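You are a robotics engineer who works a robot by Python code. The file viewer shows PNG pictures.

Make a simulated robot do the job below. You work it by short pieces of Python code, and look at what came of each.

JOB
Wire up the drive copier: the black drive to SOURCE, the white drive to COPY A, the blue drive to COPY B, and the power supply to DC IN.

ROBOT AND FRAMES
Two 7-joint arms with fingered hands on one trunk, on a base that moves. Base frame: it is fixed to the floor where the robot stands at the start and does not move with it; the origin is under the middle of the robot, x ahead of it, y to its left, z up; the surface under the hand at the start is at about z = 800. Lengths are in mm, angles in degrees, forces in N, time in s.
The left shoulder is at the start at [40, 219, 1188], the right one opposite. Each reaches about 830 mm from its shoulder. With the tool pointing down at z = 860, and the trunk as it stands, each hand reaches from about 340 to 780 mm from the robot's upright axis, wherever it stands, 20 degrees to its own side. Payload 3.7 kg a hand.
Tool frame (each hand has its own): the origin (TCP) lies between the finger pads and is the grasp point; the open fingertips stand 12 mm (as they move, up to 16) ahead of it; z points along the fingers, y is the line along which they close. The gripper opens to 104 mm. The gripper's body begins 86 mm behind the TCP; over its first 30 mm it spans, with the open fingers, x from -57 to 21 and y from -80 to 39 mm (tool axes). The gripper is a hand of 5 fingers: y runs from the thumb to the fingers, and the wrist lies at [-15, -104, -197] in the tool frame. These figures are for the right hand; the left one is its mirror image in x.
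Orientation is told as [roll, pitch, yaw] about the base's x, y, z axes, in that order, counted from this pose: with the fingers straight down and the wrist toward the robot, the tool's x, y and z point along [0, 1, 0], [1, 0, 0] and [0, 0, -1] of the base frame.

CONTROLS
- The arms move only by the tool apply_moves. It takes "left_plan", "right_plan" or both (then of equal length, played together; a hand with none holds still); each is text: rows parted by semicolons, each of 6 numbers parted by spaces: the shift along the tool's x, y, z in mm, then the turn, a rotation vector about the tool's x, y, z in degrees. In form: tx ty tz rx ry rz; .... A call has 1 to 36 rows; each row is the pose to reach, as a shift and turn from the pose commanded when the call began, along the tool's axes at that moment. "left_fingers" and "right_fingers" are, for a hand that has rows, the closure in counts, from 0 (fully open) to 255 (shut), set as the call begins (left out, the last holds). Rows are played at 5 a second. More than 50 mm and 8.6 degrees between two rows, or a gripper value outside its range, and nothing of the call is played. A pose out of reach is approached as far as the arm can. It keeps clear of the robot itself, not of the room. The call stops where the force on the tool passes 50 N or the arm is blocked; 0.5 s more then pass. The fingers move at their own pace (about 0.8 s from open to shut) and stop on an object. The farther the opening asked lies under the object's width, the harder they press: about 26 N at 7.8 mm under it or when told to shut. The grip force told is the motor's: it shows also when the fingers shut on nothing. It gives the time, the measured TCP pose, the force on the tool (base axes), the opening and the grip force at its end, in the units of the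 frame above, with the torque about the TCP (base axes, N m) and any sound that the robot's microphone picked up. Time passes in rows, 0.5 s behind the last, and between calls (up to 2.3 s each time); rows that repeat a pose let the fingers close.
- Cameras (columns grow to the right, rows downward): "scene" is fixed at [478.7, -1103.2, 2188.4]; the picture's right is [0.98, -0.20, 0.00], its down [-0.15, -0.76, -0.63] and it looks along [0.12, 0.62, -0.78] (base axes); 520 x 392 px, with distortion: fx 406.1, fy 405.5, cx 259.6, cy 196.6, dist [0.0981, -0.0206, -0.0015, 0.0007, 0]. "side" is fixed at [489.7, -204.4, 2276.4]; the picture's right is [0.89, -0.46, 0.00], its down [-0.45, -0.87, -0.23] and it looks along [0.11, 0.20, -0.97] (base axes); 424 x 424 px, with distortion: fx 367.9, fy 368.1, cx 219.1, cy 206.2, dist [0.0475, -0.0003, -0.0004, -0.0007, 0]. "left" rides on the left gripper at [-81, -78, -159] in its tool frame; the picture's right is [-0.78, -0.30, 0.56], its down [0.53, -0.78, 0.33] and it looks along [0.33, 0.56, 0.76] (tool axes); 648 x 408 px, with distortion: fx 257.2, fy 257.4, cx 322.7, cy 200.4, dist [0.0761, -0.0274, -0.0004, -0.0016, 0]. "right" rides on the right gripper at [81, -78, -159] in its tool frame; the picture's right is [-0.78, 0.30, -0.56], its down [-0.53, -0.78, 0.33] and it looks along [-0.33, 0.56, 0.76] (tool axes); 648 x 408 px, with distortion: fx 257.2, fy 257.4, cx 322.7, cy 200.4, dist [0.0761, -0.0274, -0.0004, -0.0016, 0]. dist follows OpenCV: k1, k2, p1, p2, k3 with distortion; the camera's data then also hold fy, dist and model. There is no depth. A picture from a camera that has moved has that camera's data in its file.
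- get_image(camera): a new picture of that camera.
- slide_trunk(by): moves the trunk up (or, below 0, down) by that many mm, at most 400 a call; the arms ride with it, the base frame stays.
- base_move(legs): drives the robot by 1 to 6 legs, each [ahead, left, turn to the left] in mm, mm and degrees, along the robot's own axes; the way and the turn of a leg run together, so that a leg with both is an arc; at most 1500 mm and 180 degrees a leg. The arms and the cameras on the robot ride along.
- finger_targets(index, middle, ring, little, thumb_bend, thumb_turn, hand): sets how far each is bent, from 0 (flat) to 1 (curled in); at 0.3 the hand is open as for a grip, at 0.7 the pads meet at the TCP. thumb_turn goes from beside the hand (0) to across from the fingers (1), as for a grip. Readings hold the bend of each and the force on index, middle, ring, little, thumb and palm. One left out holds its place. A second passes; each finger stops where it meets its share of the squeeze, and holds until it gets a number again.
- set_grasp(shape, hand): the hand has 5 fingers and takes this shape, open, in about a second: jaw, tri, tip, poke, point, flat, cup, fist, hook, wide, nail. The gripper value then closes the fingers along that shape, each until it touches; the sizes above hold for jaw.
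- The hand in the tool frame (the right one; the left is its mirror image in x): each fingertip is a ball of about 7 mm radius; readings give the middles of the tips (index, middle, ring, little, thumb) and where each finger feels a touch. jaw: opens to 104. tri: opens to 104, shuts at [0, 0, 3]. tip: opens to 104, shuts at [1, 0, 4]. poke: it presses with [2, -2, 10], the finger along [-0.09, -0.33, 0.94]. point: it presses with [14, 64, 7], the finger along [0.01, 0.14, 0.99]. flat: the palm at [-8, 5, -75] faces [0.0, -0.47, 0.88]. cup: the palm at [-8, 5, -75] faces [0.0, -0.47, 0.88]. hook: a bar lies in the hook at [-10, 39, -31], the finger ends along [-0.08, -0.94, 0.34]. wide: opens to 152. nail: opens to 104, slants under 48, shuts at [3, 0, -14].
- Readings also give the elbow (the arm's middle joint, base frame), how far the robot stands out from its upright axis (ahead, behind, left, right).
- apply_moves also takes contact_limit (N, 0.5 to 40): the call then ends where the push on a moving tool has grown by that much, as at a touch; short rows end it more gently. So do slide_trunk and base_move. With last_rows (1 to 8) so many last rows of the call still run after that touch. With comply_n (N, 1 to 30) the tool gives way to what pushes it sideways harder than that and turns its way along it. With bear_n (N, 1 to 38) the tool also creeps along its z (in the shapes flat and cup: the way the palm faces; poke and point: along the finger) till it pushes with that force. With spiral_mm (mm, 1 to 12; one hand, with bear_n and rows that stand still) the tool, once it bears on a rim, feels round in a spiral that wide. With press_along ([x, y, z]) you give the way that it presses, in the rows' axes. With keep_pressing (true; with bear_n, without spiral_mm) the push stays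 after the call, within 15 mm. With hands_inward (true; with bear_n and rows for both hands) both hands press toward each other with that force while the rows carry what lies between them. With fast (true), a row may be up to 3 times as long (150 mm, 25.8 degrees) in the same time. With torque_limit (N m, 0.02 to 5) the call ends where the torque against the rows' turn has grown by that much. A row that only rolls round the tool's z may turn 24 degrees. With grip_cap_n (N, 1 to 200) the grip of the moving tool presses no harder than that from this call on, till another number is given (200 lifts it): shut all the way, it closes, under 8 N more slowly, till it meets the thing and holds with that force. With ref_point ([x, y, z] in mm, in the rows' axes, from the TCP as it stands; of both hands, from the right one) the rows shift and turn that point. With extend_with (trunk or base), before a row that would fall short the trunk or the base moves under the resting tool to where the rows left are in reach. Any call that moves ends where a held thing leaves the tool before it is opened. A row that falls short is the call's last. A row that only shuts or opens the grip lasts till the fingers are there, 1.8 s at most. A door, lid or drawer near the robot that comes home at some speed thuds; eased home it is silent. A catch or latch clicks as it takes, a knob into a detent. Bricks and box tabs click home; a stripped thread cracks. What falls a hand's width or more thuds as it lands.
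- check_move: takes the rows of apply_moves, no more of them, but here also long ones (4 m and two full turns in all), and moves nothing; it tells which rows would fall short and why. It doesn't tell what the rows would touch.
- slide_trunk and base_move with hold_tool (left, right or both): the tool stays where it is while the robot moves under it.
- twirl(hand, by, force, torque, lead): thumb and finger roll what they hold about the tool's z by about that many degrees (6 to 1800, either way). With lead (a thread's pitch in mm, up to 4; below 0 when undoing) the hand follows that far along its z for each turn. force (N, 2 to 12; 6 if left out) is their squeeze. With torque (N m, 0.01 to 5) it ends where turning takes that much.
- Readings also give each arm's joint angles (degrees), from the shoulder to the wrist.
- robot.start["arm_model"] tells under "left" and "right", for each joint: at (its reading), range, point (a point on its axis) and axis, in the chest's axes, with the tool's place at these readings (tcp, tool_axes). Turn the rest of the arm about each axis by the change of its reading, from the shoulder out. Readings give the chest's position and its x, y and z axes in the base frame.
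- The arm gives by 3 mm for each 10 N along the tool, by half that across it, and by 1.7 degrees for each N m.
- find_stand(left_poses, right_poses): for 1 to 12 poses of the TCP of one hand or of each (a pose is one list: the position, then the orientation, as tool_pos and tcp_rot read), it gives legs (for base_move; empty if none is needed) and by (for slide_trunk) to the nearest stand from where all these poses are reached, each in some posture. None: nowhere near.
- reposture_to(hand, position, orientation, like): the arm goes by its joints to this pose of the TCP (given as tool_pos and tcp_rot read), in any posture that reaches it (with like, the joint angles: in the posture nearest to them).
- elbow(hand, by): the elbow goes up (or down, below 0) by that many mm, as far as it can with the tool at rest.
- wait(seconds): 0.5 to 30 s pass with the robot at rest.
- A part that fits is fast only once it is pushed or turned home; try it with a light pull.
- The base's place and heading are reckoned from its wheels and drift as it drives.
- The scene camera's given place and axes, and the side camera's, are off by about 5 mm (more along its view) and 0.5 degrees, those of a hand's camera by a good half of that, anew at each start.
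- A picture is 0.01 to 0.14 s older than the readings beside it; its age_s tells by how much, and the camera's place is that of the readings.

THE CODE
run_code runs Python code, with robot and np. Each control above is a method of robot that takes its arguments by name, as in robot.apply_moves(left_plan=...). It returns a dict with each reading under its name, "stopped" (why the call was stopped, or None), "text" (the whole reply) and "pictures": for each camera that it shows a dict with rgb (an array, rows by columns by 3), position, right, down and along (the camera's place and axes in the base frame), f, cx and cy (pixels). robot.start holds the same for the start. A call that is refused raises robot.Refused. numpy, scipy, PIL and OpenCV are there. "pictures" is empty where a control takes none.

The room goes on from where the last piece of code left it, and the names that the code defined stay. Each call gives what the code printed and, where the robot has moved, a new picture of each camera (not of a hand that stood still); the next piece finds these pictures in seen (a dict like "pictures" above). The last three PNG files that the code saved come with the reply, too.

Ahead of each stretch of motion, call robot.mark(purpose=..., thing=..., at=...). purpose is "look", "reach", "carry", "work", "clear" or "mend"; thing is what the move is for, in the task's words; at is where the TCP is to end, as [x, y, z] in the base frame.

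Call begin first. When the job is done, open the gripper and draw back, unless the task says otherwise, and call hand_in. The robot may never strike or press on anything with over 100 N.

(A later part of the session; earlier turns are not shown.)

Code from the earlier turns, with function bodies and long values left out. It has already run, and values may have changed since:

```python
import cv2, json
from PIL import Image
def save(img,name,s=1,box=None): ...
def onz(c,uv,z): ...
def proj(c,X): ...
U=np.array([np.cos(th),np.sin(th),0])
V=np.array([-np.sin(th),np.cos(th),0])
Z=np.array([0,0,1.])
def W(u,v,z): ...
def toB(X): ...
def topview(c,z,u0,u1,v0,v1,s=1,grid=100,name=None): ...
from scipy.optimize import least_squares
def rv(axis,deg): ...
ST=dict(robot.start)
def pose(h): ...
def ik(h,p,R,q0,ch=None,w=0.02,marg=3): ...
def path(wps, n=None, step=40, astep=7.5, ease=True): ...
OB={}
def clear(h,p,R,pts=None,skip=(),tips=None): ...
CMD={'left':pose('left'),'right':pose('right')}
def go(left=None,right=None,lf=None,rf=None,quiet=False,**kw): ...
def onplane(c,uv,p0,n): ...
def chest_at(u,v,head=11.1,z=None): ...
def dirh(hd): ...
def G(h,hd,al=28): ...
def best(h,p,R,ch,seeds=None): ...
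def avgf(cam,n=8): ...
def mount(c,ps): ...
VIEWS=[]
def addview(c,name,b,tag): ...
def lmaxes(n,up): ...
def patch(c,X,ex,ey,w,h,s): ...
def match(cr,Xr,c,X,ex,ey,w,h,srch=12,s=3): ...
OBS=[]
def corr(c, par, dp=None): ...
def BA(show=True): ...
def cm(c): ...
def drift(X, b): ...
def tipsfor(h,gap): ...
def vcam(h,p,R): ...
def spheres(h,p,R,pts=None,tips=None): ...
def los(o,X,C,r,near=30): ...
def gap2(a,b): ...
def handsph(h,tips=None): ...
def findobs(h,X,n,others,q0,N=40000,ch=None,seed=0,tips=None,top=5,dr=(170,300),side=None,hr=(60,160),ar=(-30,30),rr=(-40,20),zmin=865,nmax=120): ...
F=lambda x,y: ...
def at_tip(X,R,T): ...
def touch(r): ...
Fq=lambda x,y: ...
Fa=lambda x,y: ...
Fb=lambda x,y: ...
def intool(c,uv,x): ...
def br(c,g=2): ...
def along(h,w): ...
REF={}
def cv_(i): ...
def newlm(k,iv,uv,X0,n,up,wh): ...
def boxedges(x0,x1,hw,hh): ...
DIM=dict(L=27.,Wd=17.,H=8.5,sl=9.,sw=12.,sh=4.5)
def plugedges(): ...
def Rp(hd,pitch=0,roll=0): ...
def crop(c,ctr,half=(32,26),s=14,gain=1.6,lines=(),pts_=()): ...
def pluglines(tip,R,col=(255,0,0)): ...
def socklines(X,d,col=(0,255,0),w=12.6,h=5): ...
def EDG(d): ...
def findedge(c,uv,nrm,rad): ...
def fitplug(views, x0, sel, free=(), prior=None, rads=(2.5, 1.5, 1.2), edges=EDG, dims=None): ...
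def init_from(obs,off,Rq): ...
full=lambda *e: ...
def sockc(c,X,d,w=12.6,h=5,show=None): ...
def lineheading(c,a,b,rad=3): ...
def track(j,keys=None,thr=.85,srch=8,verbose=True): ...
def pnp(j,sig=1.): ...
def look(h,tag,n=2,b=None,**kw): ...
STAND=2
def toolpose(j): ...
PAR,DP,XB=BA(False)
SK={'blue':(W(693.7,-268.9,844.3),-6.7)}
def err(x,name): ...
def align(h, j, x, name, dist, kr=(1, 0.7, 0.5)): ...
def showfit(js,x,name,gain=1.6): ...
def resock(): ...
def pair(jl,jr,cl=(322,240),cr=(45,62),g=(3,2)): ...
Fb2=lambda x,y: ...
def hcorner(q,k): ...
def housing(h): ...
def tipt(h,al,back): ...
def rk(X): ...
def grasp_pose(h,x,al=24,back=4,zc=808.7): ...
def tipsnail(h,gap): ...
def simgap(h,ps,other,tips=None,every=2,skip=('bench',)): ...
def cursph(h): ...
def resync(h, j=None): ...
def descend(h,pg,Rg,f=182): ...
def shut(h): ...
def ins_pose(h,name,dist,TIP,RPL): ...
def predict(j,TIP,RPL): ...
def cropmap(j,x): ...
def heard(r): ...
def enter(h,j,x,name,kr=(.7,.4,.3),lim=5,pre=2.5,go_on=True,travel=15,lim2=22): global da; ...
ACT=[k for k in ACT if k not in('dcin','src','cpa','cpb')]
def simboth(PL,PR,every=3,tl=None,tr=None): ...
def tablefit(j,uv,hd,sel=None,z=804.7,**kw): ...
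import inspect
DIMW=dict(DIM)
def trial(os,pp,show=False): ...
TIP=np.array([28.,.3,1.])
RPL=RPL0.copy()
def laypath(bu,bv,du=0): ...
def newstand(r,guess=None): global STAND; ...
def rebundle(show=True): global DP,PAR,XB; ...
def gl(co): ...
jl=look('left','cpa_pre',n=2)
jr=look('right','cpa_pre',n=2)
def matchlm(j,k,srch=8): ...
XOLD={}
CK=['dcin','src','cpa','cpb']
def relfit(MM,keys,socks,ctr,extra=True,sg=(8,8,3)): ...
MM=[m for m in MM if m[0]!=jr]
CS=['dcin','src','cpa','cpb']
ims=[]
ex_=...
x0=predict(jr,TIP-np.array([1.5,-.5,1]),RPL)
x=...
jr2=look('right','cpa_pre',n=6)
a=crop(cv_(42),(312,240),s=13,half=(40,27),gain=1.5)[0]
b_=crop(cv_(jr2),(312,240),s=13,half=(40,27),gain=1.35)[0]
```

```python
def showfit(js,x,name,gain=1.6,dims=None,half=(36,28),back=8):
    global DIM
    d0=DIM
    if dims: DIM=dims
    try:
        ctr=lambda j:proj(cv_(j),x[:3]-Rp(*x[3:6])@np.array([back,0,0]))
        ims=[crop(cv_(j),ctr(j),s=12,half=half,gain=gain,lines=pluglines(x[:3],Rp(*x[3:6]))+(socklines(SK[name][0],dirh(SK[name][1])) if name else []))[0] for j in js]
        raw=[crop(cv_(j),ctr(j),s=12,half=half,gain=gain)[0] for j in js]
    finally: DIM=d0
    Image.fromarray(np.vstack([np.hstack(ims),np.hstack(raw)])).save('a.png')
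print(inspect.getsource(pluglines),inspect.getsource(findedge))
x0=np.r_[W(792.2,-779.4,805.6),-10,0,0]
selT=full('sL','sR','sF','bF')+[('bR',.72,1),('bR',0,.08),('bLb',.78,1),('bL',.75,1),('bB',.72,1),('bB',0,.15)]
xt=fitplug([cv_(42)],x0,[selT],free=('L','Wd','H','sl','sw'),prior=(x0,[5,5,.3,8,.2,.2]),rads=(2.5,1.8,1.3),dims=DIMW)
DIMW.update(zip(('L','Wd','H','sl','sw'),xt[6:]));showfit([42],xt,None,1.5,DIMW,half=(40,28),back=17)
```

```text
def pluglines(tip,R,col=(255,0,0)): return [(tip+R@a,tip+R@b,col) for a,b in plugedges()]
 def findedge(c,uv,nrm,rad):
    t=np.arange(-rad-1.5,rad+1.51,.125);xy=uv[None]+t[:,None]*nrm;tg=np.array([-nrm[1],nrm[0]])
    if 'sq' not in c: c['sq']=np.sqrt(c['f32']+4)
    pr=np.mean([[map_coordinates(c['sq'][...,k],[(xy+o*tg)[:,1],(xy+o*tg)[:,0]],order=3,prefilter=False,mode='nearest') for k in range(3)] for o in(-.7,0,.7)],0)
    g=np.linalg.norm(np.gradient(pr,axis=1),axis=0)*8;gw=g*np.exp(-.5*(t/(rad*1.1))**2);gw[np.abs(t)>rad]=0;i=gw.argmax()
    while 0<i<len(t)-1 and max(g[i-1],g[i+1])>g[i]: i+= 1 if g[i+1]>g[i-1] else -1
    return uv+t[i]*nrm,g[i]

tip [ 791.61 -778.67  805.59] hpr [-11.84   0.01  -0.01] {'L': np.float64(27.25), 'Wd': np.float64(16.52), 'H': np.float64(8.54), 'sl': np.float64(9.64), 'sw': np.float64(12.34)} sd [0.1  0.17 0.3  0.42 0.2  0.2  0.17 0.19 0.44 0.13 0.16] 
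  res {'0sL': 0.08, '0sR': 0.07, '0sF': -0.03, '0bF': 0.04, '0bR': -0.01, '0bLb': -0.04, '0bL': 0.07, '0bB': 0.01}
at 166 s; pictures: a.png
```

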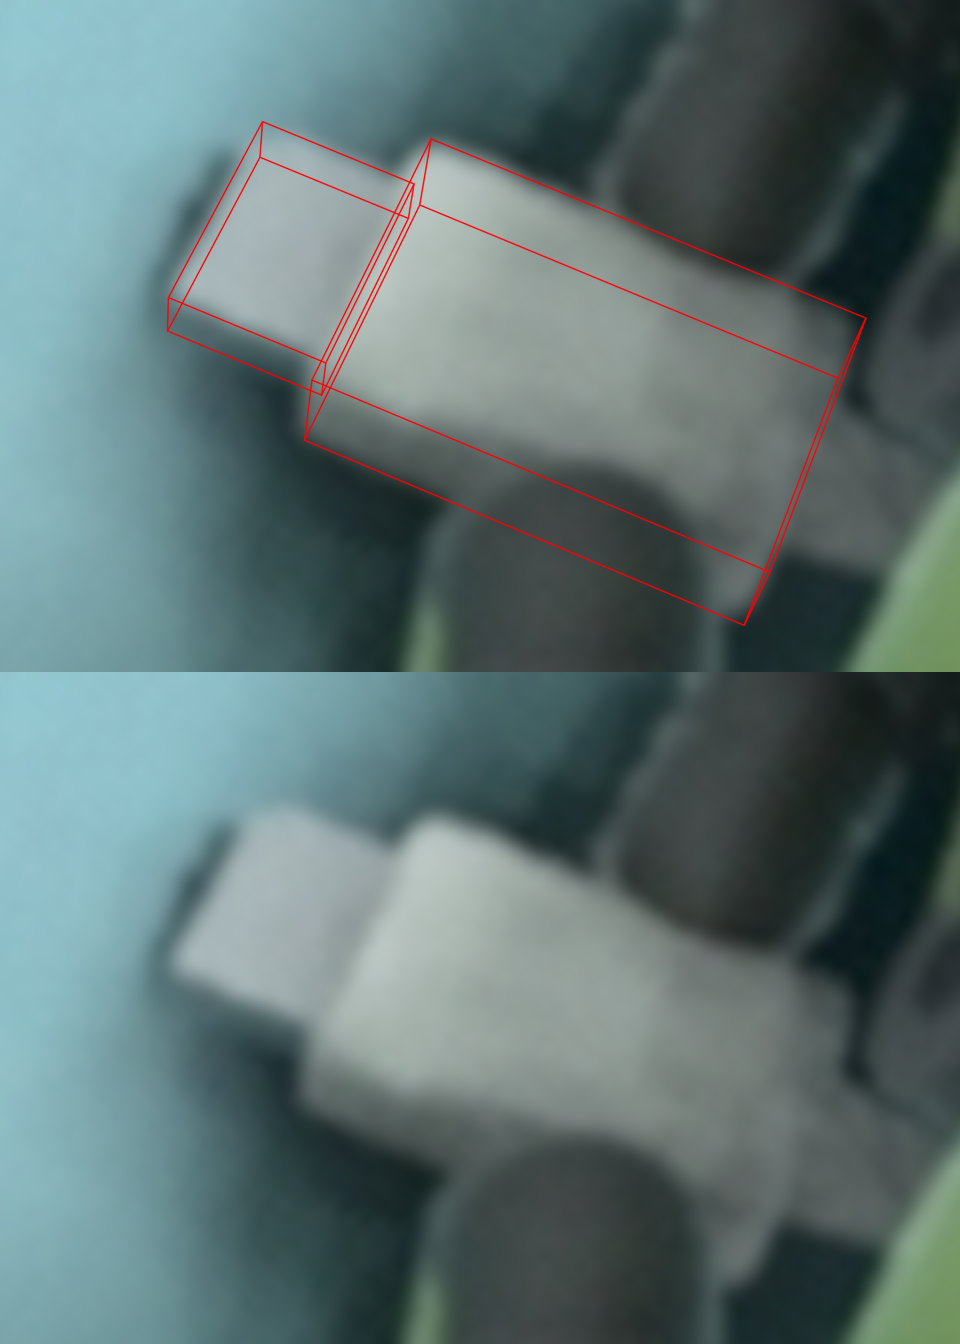

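```python
pt,Rt_=toolpose(42);TIP=Rt_.T@(xt[:3]-pt);RPL=Rt_.T@Rp(*xt[3:6])
x0=predict(jr2,TIP,RPL);print(toB(x0[:3]),x0[3:])
selL=full('sL','sLb','sF','sR')+[('bF',0,1),('bL',.75,1),('bLb',.88,1),('bR',.8,1)]
selR=full('sL','sR','sF','bF')+[('bR',.75,1),('bR',0,.1),('bLb',.78,1),('bL',.8,1),('bB',0,.15)]
x=fitplug([cv_(jl),cv_(jr2)],x0,[selL,selR],prior=(x0,[3,3,3,6,4,3]),rads=(2.2,1.5,1.2),dims=DIMW)
SK['now']=(SK['cpa'][0]+Rp(SK['cpa'][1])@np.array([-.9,-.55,.1]),SK['cpa'][1])
err(x,'now');showfit([jl,jr2],x,'now',1.5,DIMW,half=(38,28),back=13)
print(lineheading(cv_(jl),SK['dcin'][0]+Z*46,SK['cpa'][0]+Z*46))
```

```text
[672.8 -28.1 844.5] [-6.6  0.3 -0.4]
tip [673.12 -29.02 845.29] hpr [-7.97  5.94  1.39] {} sd [0.12 0.23 0.37 1.08 1.64 0.61] 
  res {'0sL': 0.27, '0sLb': -0.37, '0sF': -1.77, '0sR': -0.03, '0bF': 0.66, '0bL': -0.01, '0bLb': 0.16, '0bR': -0.01, '1sL': -0.04, '1sR': 0.19, '1sF': 0.24, '1bF': -0.16, '1bR': -0.06, '1bLb': 0.0, '1bL': -0.08, '1bB': -0.22}
now along -7.33 left 1.78 up 0.67  dyaw -5.2 pitch 5.9 roll 1.4
(np.float64(-95.97498551645396), array([681.5,  27.7, 891.9]), np.float64(3.088238163774204))
at 166 s; pictures: a.png
```

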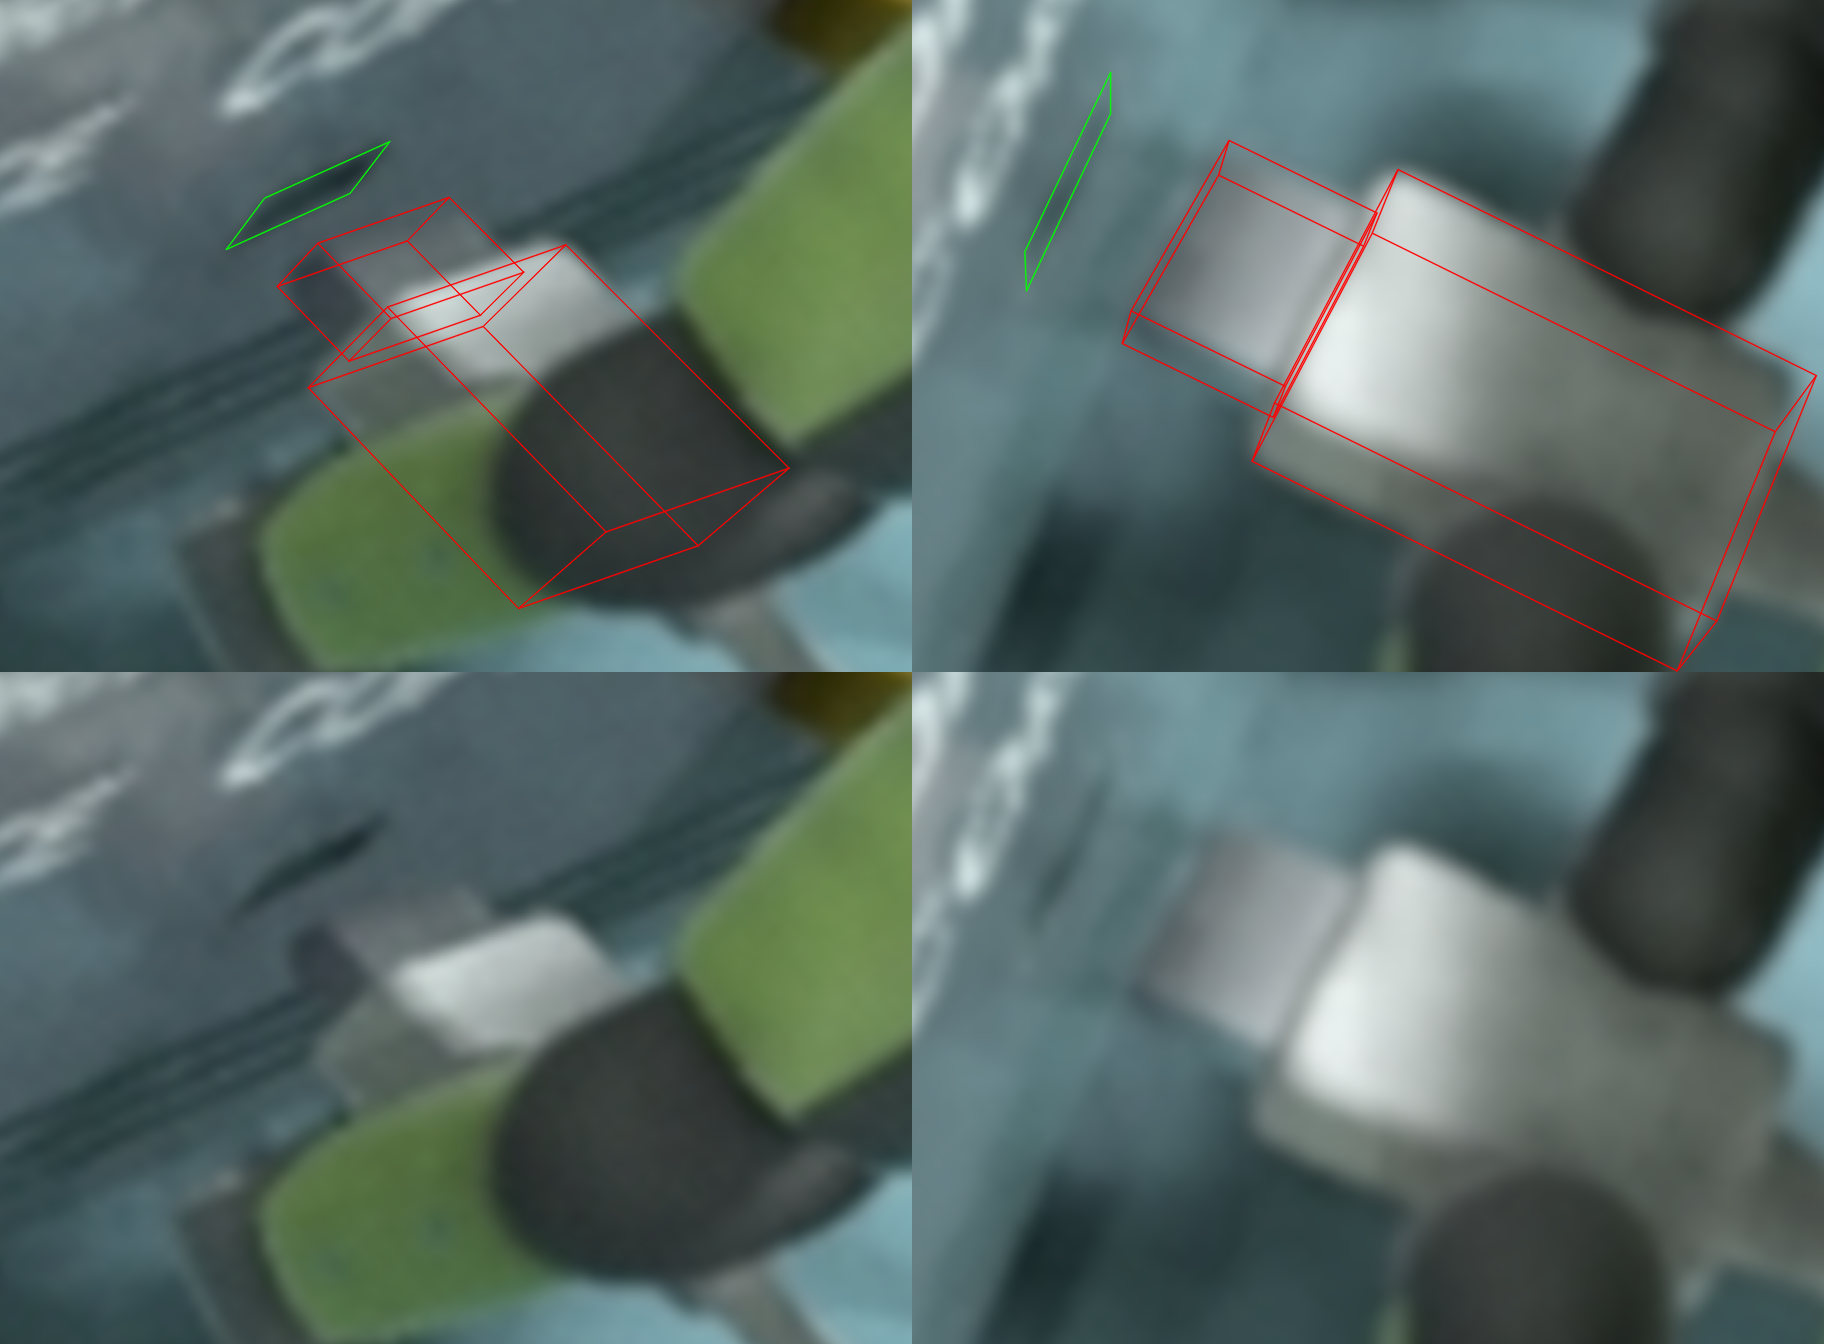

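```python
x=x.copy();x[:3]+=Rp(SK['now'][1])@np.array([-.3,-.2,-.35]);x[4]=4.
pa,Ra,da=align('right',jr2,x,'now',2.5,(.95,.5,.6))
def boardgap(h,p,R):
    c,Rb,hf=OB['board'];Pn=(housing(h)@R.T+p+ (drift(p,STAND)-p)*-1-c)@Rb;q=np.abs(Pn)-hf;return (np.linalg.norm(np.maximum(q,0),axis=1)+np.minimum(q.max(1),0)).min()
print([round(boardgap('right',pa+da*s,Ra),1) for s in(0,12,16,20)],ik('right',pa+da*16,Ra,np.array(ST['right_joint angles']))[:2])
if boardgap('right',pa+da*16,Ra)>4:
    robot.mark(purpose='carry',thing='white cable, first plug to COPY A',at=pa.round().tolist())
    r=go(right=path([CMD['right'],(pa,Ra)],n=3,ease=False),contact_limit=4)
    pt,Rt_=toolpose(jr2);TIP=Rt_.T@(x[:3]-pt);RPL=Rt_.T@Rp(*x[3:6])
    jl0=jl;jl=look('left','cpa_2',n=5,keys=['ofan','dcin','src','cpa']);jr0=jr2;jr=look('right','cpa_2',n=5,keys=['nfan','src','cpa'],thr=.8)
    x0=predict(jr,TIP,RPL);err(x0,'now')
    x=fitplug([cv_(jl),cv_(jr)],x0,[selL,selR],prior=(x0,[1.5,1.5,1.5,3,3,2]),rads=(1.8,1.4,1.2),dims=DIMW)
    err(x,'now');showfit([jl,jr],x,'now',1.5,DIMW,half=(38,28),back=13)
```

```text
[np.float64(26.7), np.float64(16.3), np.float64(12.8), np.float64(9.4)] (array([ 65.2,   1.1, -80.5,  51.9,  23.9, -97.7, 148. ]), np.float64(0.0027831739507362735))
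t 166.8 stopped: None
  right uvz [648.8 -25.1 833. ] {'tcp_rot': [25.0, -0.9, -77.5], 'contact_force': [-0.3, -0.5, -0.4], 'torque': [0.0, 0.0, 0.0], 'finger_gap': 9.6, 'finger_force': 11.6, 'finger forces': [13.0, 0.0, 0.1, 0.0, 12.8, 0.0], 'joint angles': [64.7, 3.8, -82.1, 59.4, 25.0, -101.6, 151.4]}
   ["right joints allow a turn about the tool's z of: [50.0, -360.0]"]
49 cpa_2 left ['ofan 1.00', 'dcin 0.99', 'src 0.99', 'cpa 0.96']
  pnp 49 [-0.34 -0.92  0.21  0.01  0.02 -0.05] {'ofan': 0.09, 'dcin': 0.28, 'src': 0.07, 'cpa': 0.1}
50 cpa_2 right ['nfan 1.00', 'src 0.83', 'cpa 0.89']
  pnp 50 [-2.04  1.9   1.61  0.07 -0.    0.11] {'nfan': 0.04, 'src': 0.18, 'cpa': 0.25}
now along -3.94 left 0.11 up 1.55  dyaw -0.7 pitch 2.0 roll 0.7
tip [676.97 -30.4  846.57] hpr [-1.77  5.15  0.97] {} sd [0.1  0.17 0.26 0.85 1.31 0.7 ] 
  res {'0sL': 0.44, '0sLb': 0.05, '0sF': -0.26, '0sR': -0.13, '0bF': 0.31, '0bL': -0.27, '0bLb': 0.07, '0bR': 0.02, '1sL': 0.01, '1sR': 0.03, '1sF': 0.26, '1bF': -0.17, '1bR': -0.04, '1bLb': 0.03, '1bL': -0.18, '1bB': -0.6}
now along -3.41 left 0.59 up 1.96  dyaw 1.0 pitch 5.1 roll 1.0
at 167 s; pictures: scene, right, side, a.png
```

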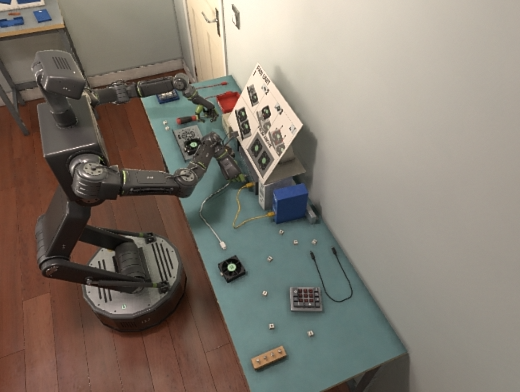

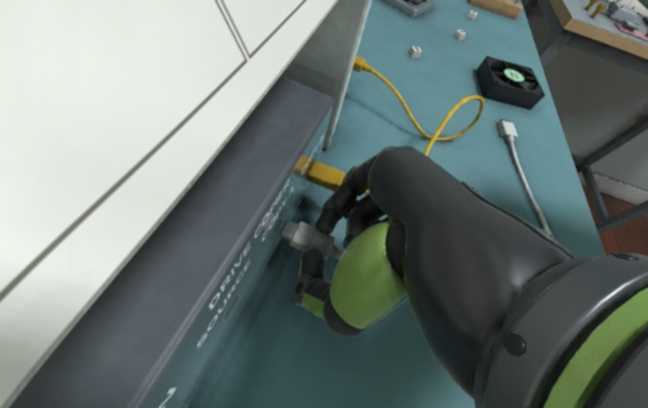

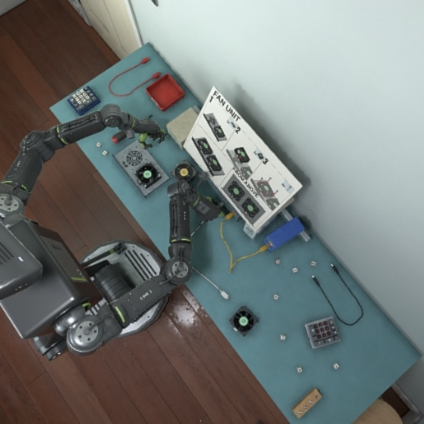

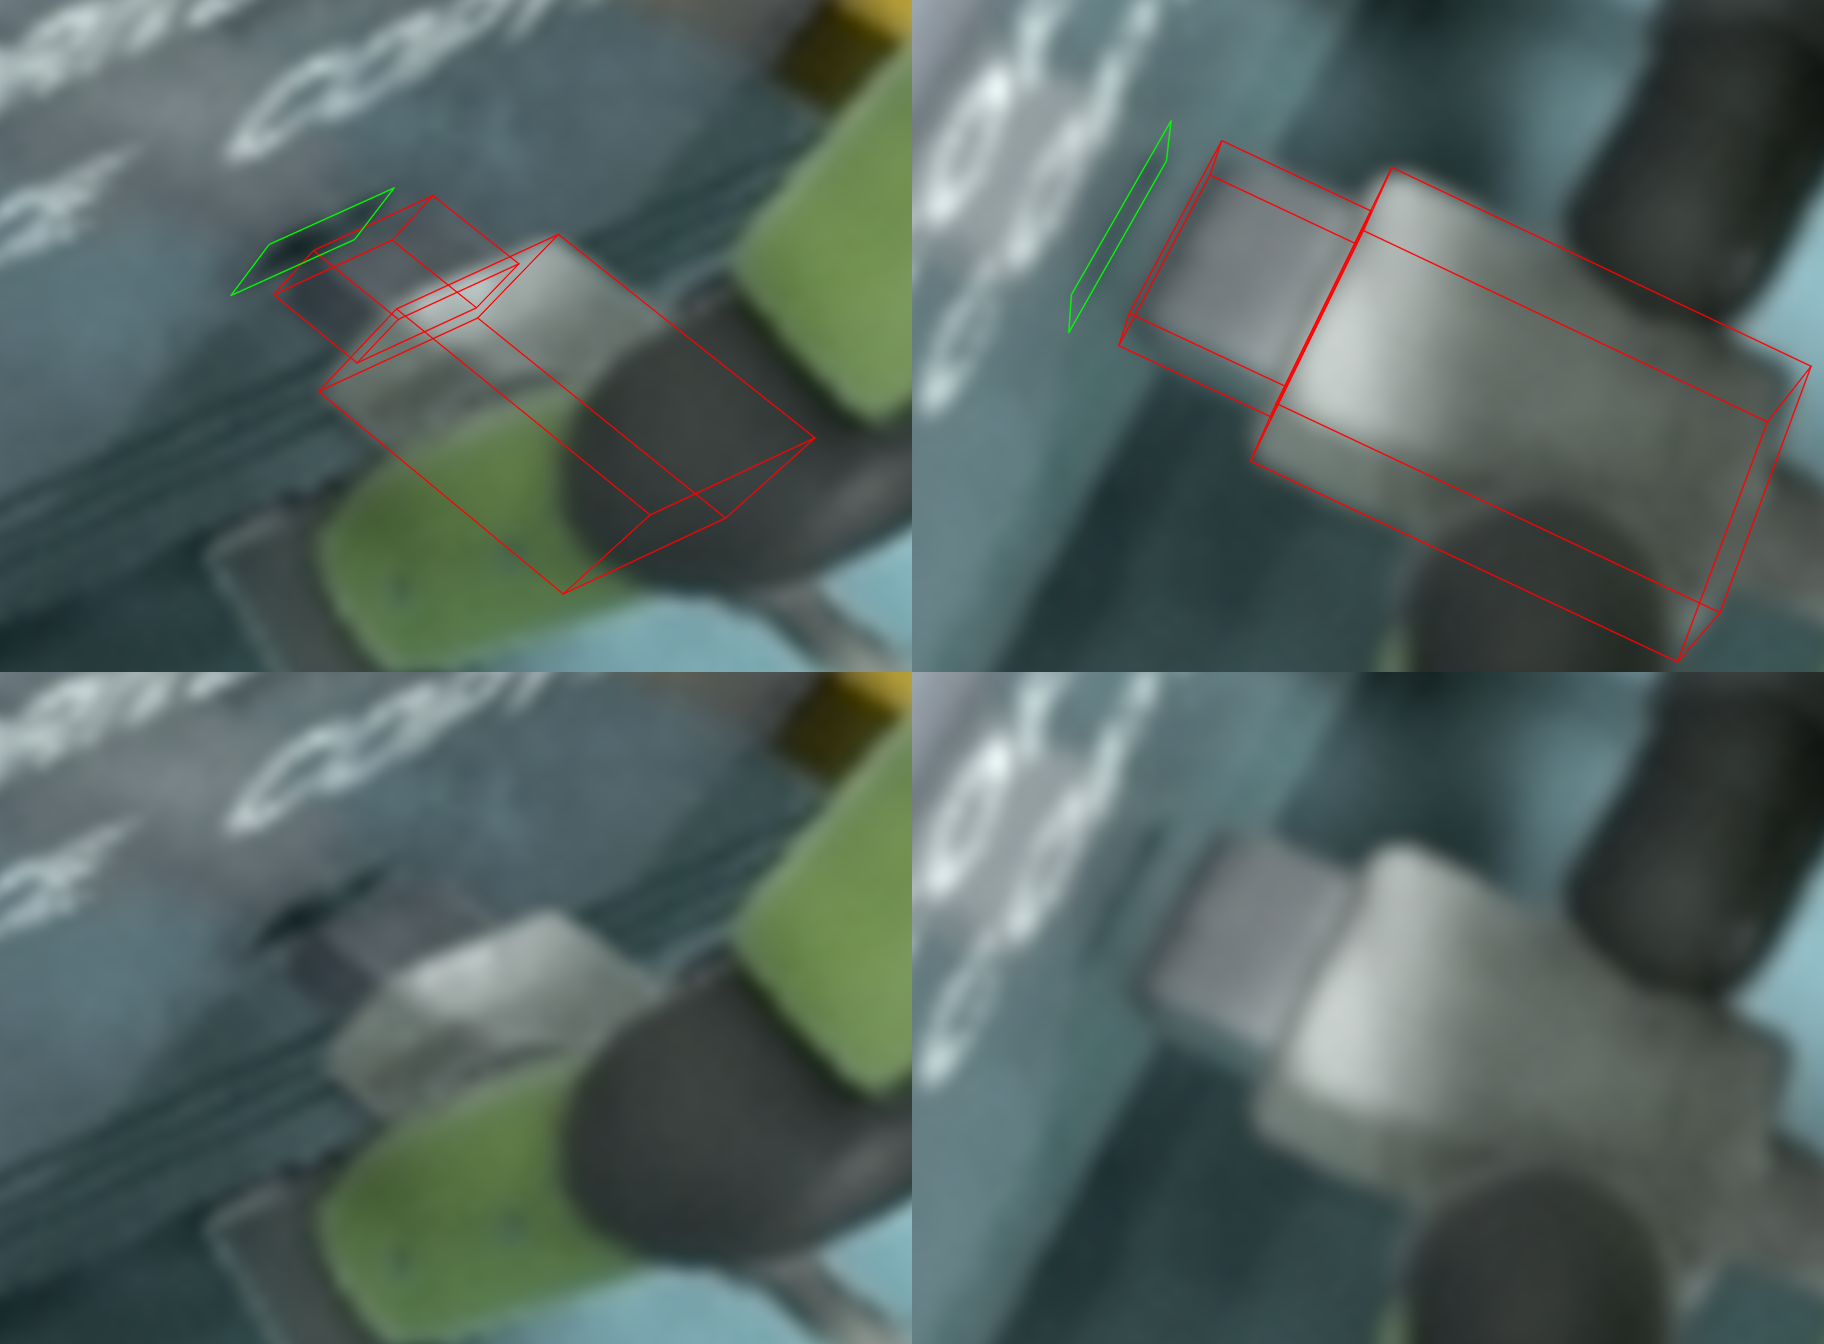

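```python
print(toB(CMD['right'][0]),toB(pose('right')[0]))
x=x.copy();x[:3]+=Rp(SK['now'][1])@np.array([0,-.15,-.5]);x[3]-=.7;x[4]=4
robot.mark(purpose='work',thing='white cable plug into COPY A',at=(CMD['right'][0]+da*12.5).round().tolist())
r=enter('right',jr,x,'now',kr=(.5,.45,.3),pre=2.2,travel=7.5,lim2=20)
jl=look('left','cpa_in',n=2,keys=['ofan','dcin','src','cpa']);jr=look('right','cpa_in',n=2,keys=['nfan','src','cpa'],thr=.8)
pair(jl,jr,cl=(592,58),cr=(298,234),g=(2,1.7))
```

```text
[648.6 -25.  833.2] [648.8 -25.1 833. ]
t 169.0 stopped: stopped in row 8 (right hand): the force on the tool changed by as much as was asked; the commanded pose now lies on the row's line, as far along as the tool got
  right uvz [655.6 -25.5 833.4] {'tcp_rot': [23.5, -0.9, -77.6], 'contact_force': [-1.9, -0.7, -0.1], 'torque': [0.01, 0.0, 0.0], 'finger_gap': 9.4, 'finger_force': 22.4, 'finger forces': [20.6, 0.0, 0.0, 0.0, 20.1, 0.0], 'joint angles': [65.4, 2.3, -81.4, 55.5, 25.7, -100.5, 148.8]}
   ["right joints allow a turn about the tool's z of: [40.0, -240.0]", "stopped in row 8 (right hand): the force on the tool changed by as much as was asked; the commanded pose now lies on the row's line, as far along as the tool got"]
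depth 3.7 []
t 170.7 stopped: None
  right uvz [659.8 -25.6 832.2] {'tcp_rot': [23.2, -1.0, -77.7], 'contact_force': [-10.3, -3.5, 0.1], 'torque': [0.02, -0.12, -0.03], 'finger_gap': 10.2, 'finger_force': 26.2, 'finger forces': [25.5, 0.0, 0.1, 0.0, 23.8, 0.0], 'joint angles': [65.6, 1.0, -81.3, 52.3, 25.7, -99.2, 147.8]}
   ["right joints allow a turn about the tool's z of: [30.0, -230.0]"]
depth incl. slide 8.0 [] ['right_touch: [[0.9, 7.9, -11.4], -, -, -, [0.8, -9.4, -12.7]]']
51 cpa_in left ['ofan 1.00', 'dcin 0.99', 'src 0.94', 'cpa 0.93']
  pnp 51 [-0.89 -0.09  0.56 -0.09  0.01  0.  ] {'ofan': 0.16, 'dcin': 0.16, 'src': 0.17, 'cpa': 0.07}
52 cpa_in right ['nfan 1.00', 'src 0.88', 'cpa 0.73-']
  pnp 52 [-0.18  1.75 -0.1   0.04  0.01 -0.03] {'nfan': 0.02, 'src': 0.02}
at 171 s; pictures: scene, right, side, a.png
```

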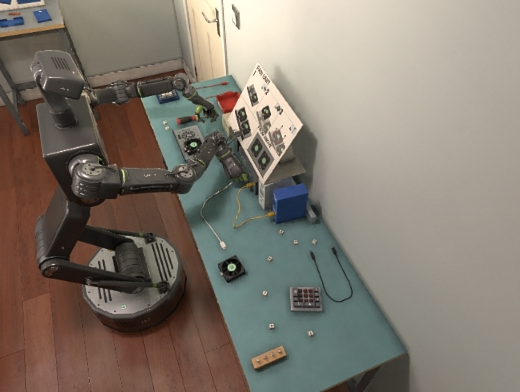

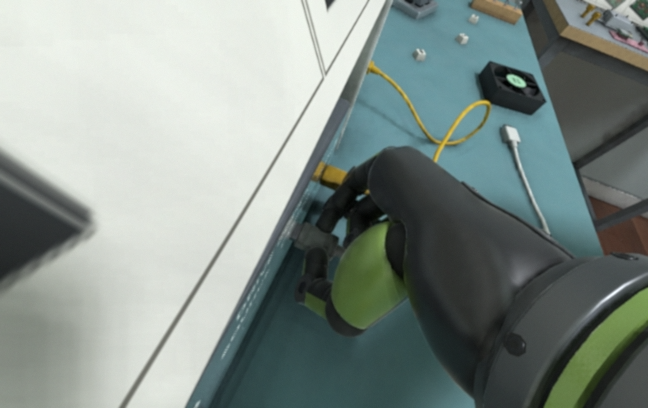

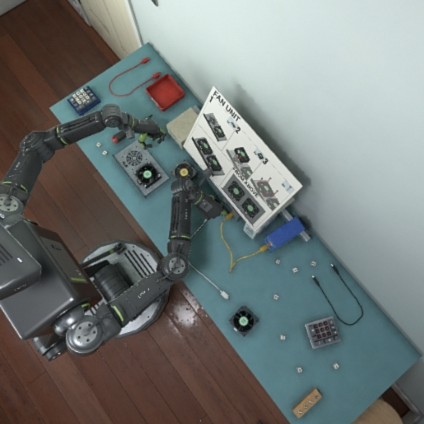

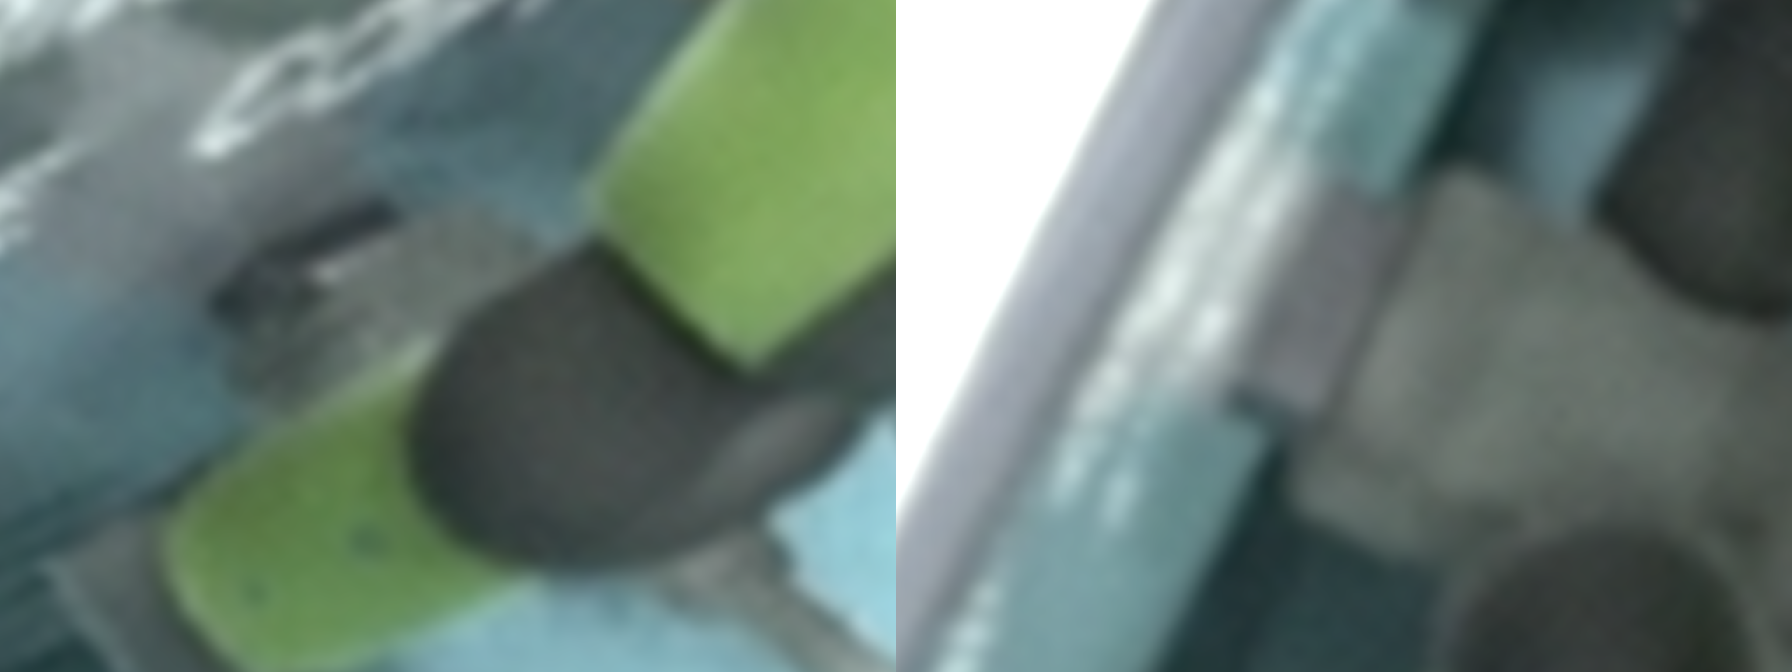

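```python
print(round(boardgap('right',*pose('right')),1))
def pushon(h,mm,lim=16,st=1.5):
    p,R=CMD[h];r=go(**{h:[(p+da*s,R) for s in np.arange(st,mm+.1,st)]},contact_limit=lim,quiet=True)
    F=np.array(r[h+'_contact_force']);print(toB(pose(h)[0]).round(1),'F along %.1f left %.1f up %.1f'%(F@da,F@np.cross(Z,da),F[2]),r[h+'_torque'],r[h+'_finger forces'],heard(r),r['stopped'],touch(r));return r
robot.mark(purpose='work',thing='white cable plug into COPY A',at=(CMD['right'][0]+da*4).round().tolist())
r=pushon('right',3)
if not heard(r): r=pushon('right',3)
jl=look('left','cpa_in',n=2,keys=['ofan']);jr=look('right','cpa_in',n=2,keys=['nfan'],thr=.8)
pair(jl,jr,cl=(592,58),cr=(298,234),g=(2,1.7))
```

```text
10.8
[663.5 -26.1 832.6] F along -8.7 left -2.6 up 1.3 [0.05, -0.12, -0.06] [24.6, 0.0, 0.1, 0.0, 22.0, 0.1] [] None ['right_touch: [[3.2, 7.5, -12.4], -, -, -, [0.4, -9.1, -14.9]]']
[664.  -26.6 832.4] F along -11.1 left -1.9 up 1.5 [0.06, -0.14, -0.05] [24.5, 0.1, 0.1, 0.0, 23.7, 0.1] ['heard: snap'] None ['right_touch: [[2.8, 7.8, -13.0], -, -, -, [1.4, -9.2, -15.5]]']
53 cpa_in left ['ofan 1.00']
  pnp 53 [-0.03 -0.47  0.17 -0.04 -0.   -0.02] {'ofan': 0.02}
54 cpa_in right ['nfan 1.00']
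  pnp 54 [-0.23 -0.14  0.6  -0.11  0.03 -0.03] {'nfan': 0.03}
at 173 s; pictures: scene, right, side, a.png
```

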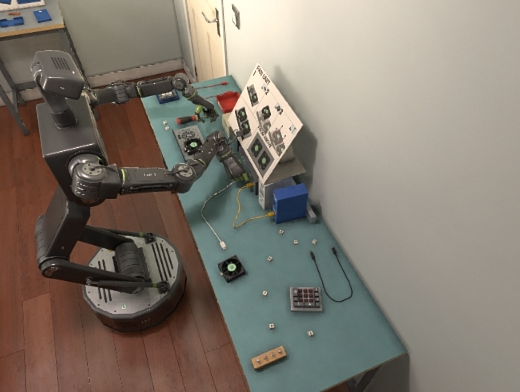

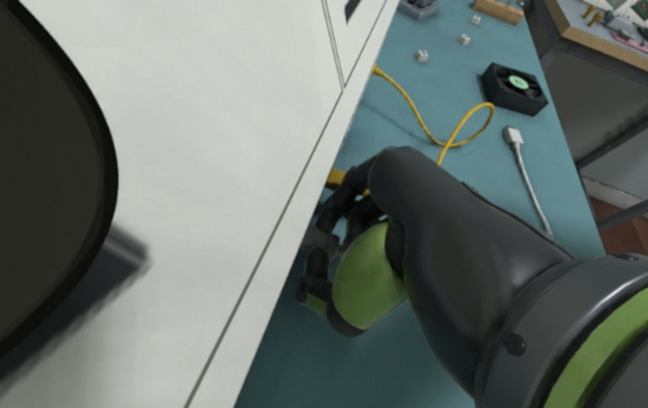

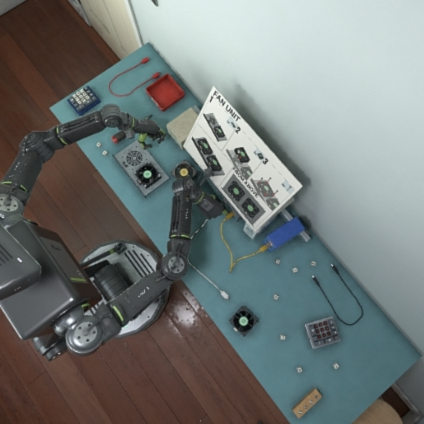

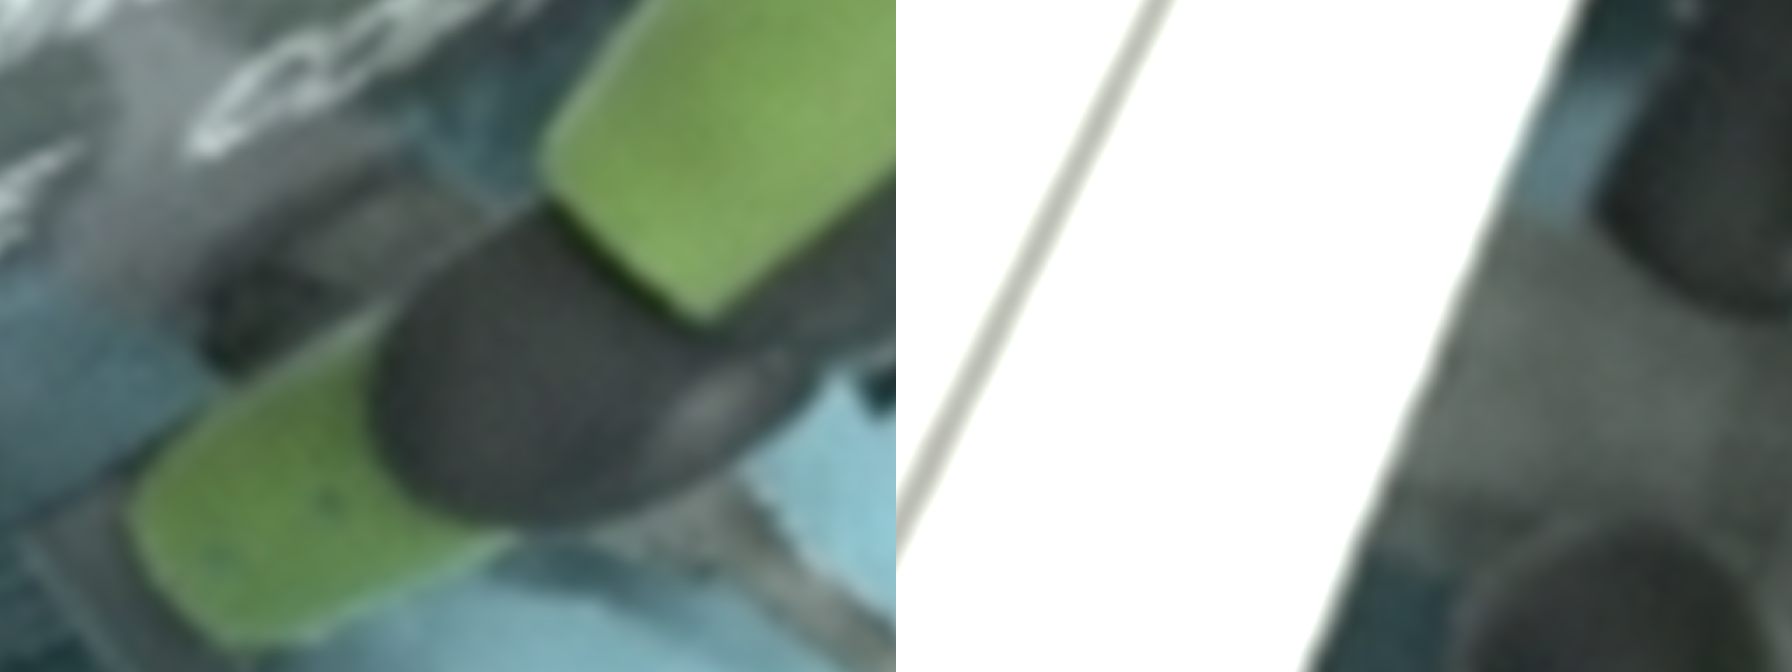

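```python
sc=avgf('scene',3);sd=avgf('side',3)
im=topview(sd,806,360,700,-450,50,s=2.4,grid=50,name='b.png')
c=cv_(jr);print('plug2 from right cam',toB(onz(c,(513,136),807)).round(),toB(onz(c,(522,170),803)).round())
qL0=np.array(ST['left_joint angles']);qR0=np.array(ST['right_joint angles'])
RPLl=G('left',0,24).T@Rp(0);TIPl=tipt('left',24,4)
for bu,bv in((50,-290),(70,-300),(70,-340),(90,-340)):
    ch=chest_at(bu,bv);print('base',bu,bv)
    q,e,pts=ik('left',W(450,-305,796),G('left',-75,24),qL0,ch);print('  pick2',q.round(),round(e,1))
    pw,Rw=ins_pose('left','white',8,TIPl,RPLl)
    for s in(0,40):
        q,e,pts=ik('left',pw+dirh(4)*s,Rw,q,ch);print('  ins',q.round(),round(e,1),clear('left',pw+dirh(4)*s,Rw,pts,('white',),tipsnail('left',10)))
    q,e,pts=ik('right',W(600,-520,895),rv(dirh(97),6)@G('right',97,24),np.array([40,45,-35,90,68,-66,22.]),ch);print('  obs',q.round(),round(e,1))
    q,e,pts=ik('right',W(771,-489,794),G('right',84,24),q,ch);print('  bk1',q.round(),round(e,1))
```

```text
plug2 from right cam [ 460. -313.  807.] [ 451. -254.  803.]
base 50 -290
  pick2 [ 12.  13. -51. 114. -10. -78.  77.] 0.0
  ins [  44.  -10.  -35.   58.  -26. -104.  128.] 0.0 ('ycoil', np.float64(1.4), 3)
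  ins [ 53. -13. -33.  40. -24. -96. 130.] 0.0 ('copier', np.float64(18.3), 15)
  obs [ 42.  45. -35.  87.  67. -67.  24.] 0.0
  bk1 [ 66.   8. -35.   8.  68. -36.  -9.] 3.2
base 70 -300
  pick2 [  9.  14. -50. 118. -12. -79.  77.] 0.0
  ins [  39.   -8.  -33.   66.  -30. -107.  125.] 0.0 ('ycoil', np.float64(1.4), 3)
  ins [  47.  -11.  -31.   52.  -28. -100.  126.] 0.0 ('copier', np.float64(18.3), 15)
  obs [ 39.  47. -34.  93.  66. -66.  28.] 0.0
  bk1 [ 56.  16. -40.  33.  59. -40.  11.] 0.0
base 70 -340
  pick2 [  5.  19. -44. 122.  -8. -76.  73.] 0.0
  ins [  37.   -4.  -30.   72.  -30. -106.  120.] 0.0 ('ycoil', np.float64(1.4), 3)
  ins [  44.   -6.  -28.   58.  -29. -100.  122.] 0.0 ('copier', np.float64(18.3), 15)
  obs [ 40.  42. -36.  96.  61. -68.  33.] 0.0
  bk1 [ 56.  13. -42.  36.  53. -40.  19.] 0.0
base 90 -340
  pick2 [  2.  19. -45. 125. -10. -76.  74.] 0.0
  ins [  33.   -5.  -29.   78.  -33. -108.  118.] 0.0 ('ycoil', np.float64(1.4), 3)
  ins [  40.   -6.  -27.   66.  -31. -103.  120.] 0.0 ('copier', np.float64(18.3), 15)
  obs [ 37.  45. -35. 101.  60. -68.  36.] 0.0
  bk1 [ 51.  18. -42.  47.  49. -43.  26.] 0.0
at 173 s; pictures: b.png
```

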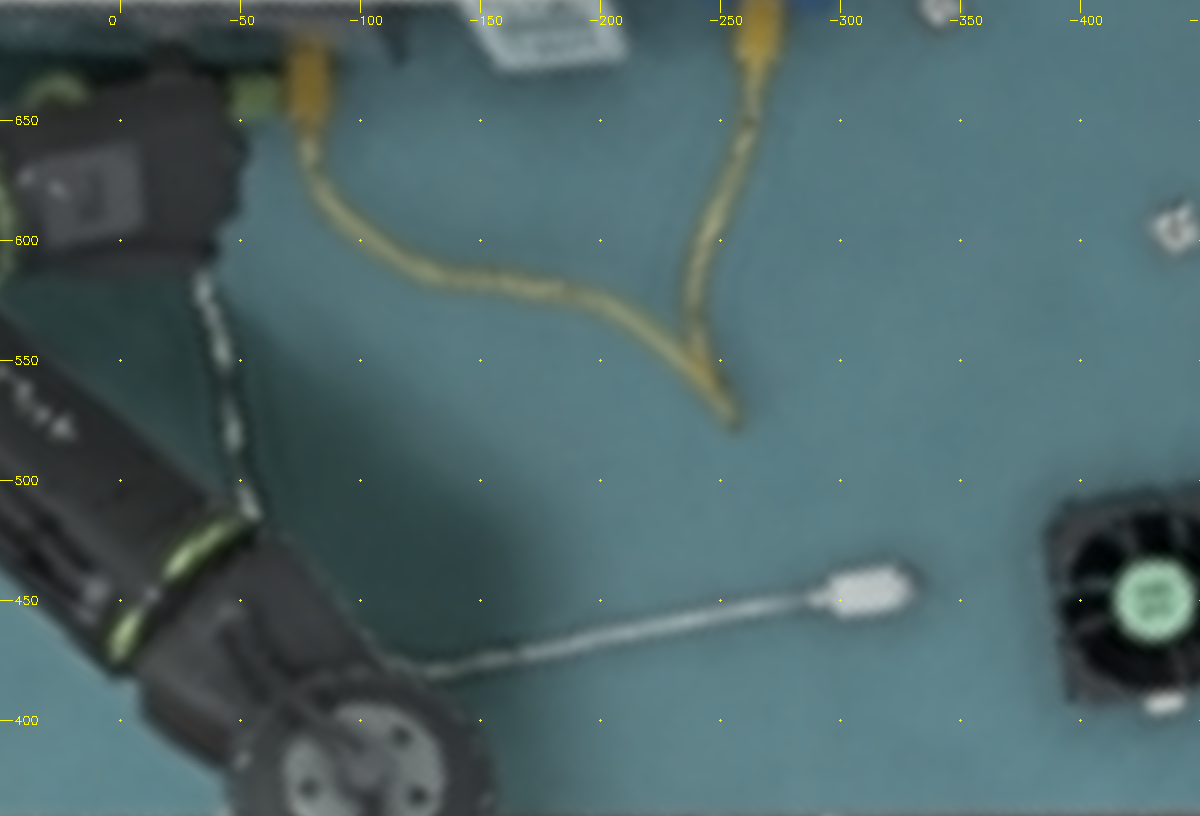

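```python
def release(h,back=3.3,f=198):
    p,R=CMD[h];p1=p-da*back
    r=go(**{h:[(p-da*back*.6,R),(p1,R)]},quiet=True);print('relaxed',r[h+'_contact_force'])
    r=go(**{h:[(p1,R)]*2,h[0]+'f':f},quiet=True);print(r[h+'_finger_gap'],r[h+'_contact_force'],touch(r),heard(r));return r
RRt=rv(dirh(97),6)@G('right',97,24);RLt_=rv(dirh(-97),-6)@G('left',-97,24)
p_,R_=CMD['right'];p_=p_-da*3.3
wp=[(p_,R_),(p_-da*20+Z*4,R_),(p_-da*48+Z*45,G('right',8,26)),(W(575,-90,950),G('right',55,25)),(W(560,-150,985),RRt)]
PR=path(wp,step=36,astep=7.3)
PL=path([CMD['left'],(W(560,275,945),RLt_),(W(450,150,975),G('left',-84,24))],n=len(PR))
simboth(PL,PR,every=3,tl=tipsnail('left',23),tr=tipsnail('right',23))
robot.mark(purpose='clear',thing='white cable plug in COPY A',at=PR[-1][0].round().tolist())
release('right')
r=go(left=PL,right=PR);print(heard(r))
jl=look('left','after_cpa',n=2,keys=ACT+CK[:2]);jr=look('right','after_cpa',n=2,keys=ACT+CK[:2])
save(br(cv_(jl),1.5),'b.png',1.8);save(br(cv_(jr),1.5),'c.png',1.8)
```

```text
r 0 [646. -25. 837.] [  65.    3.  -81.   58.   26. -102.  149.] err0 ('copier', np.float64(19.5), 12) other None
r 3 [605. -32. 902.] [  68.   20.  -81.   92.   27. -106.  144.] err0 ('copier', np.float64(59.4), 12) other None
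r 6 [584. -64. 933.] [ 70.  36. -81. 109.  30. -93. 129.] err0 ('ycoil', np.float64(72.3), 25) other None
r 9 [573. -98. 956.] [ 73.  51. -80. 115.  39. -73. 107.] err0 ('board', np.float64(76.4), 13) other None
r 12 [ 565. -127.  975.] [ 76.  60. -78. 109.  62. -57.  73.] err0 ('board', np.float64(80.4), 13) other None
r 15 [ 560. -150.  985.] [ 76.  62. -75. 100.  85. -56.  40.] err0 ('board', np.float64(81.0), 3) other None
l 0 [593. 308. 905.] [ 43.  45. -35.  87.  68. -68.  24.] err0 ('psu', np.float64(71.3), 27) other 173
l 3 [568. 283. 939.] [ 44.  47. -35.  97.  66. -72.  33.] err0 ('board', np.float64(96.5), 13) other 184
l 6 [540. 253. 955.] [ 42.  48. -35. 109.  61. -74.  45.] err0 ('board', np.float64(106.1), 13) other 210
l 9 [509. 220. 966.] [ 40.  46. -36. 120.  53. -78.  58.] err0 ('plate', np.float64(126.7), 21) other 227
l 12 [477. 182. 973.] [ 40.  42. -39. 129.  43. -85.  70.] err0 ('plate', np.float64(134.1), 21) other 247
l 15 [450. 150. 975.] [ 40.  37. -43. 136.  35. -93.  79.] err0 ('plate', np.float64(136.2), 21) other 265
relaxed [-6.7, -2.7, 1.8]
23.8 [0.4, -0.2, -0.4] [] []
t 179.8 stopped: None
  left uvz [450.4 153.2 974.3] {'tcp_rot': [-24.0, 0.1, 17.4], 'contact_force': [0.6, 1.1, 0.1], 'torque': [0.0, -0.02, 0.0], 'finger_gap': 22.9, 'finger_force': 0.0, 'finger forces': [0.0, 0.0, 0.1, 0.0, 0.0, 0.0], 'joint angles': [39.2, 38.1, -42.9, 136.6, 34.4, -92.6, 79.1]}
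  right uvz [ 559.6 -153.   985.1] {'tcp_rot': [24.1, 6.4, 18.1], 'contact_force': [-0.3, 0.4, -0.5], 'torque': [0.03, -0.04, 0.04], 'finger_gap': 23.7, 'finger_force': 0.1, 'finger forces': [0.0, 0.0, 0.1, 0.0, 0.0, 0.1], 'joint angles': [76.1, 62.0, -75.1, 101.2, 84.6, -56.1, 40.6]}
   ["left joints allow a turn about the tool's z of: [250.0, -80.0]", "right joints allow a turn about the tool's z of: [150.0, -120.0]"]
[]
55 after_cpa left ['k1 0.97', 'k8 0.87', 'ofan 0.63-', 'wblank 0.71-', 'wdata 0.95', 'wsock 0.95', 'dcin 0.96', 'src 0.97']
  pnp 55 [-0.68 -0.34 -0.11 -0.    0.05 -0.06] {'k1': 0.14, 'k8': 0.05, 'wdata': 0.17, 'wsock': 0.13, 'dcin': 0.05, 'src': 0.02}
56 after_cpa right ['bk2 0.96', 'ofan 0.99', 'dcin 0.91', 'src 0.83-']
  pnp 56 [-1.67 -0.12  0.28 -0.13  0.02 -0.11] {'bk2': 0.1, 'ofan': 0.18, 'dcin': 0.69}
at 180 s; pictures: scene, right, left, side, b.png, c.png
```

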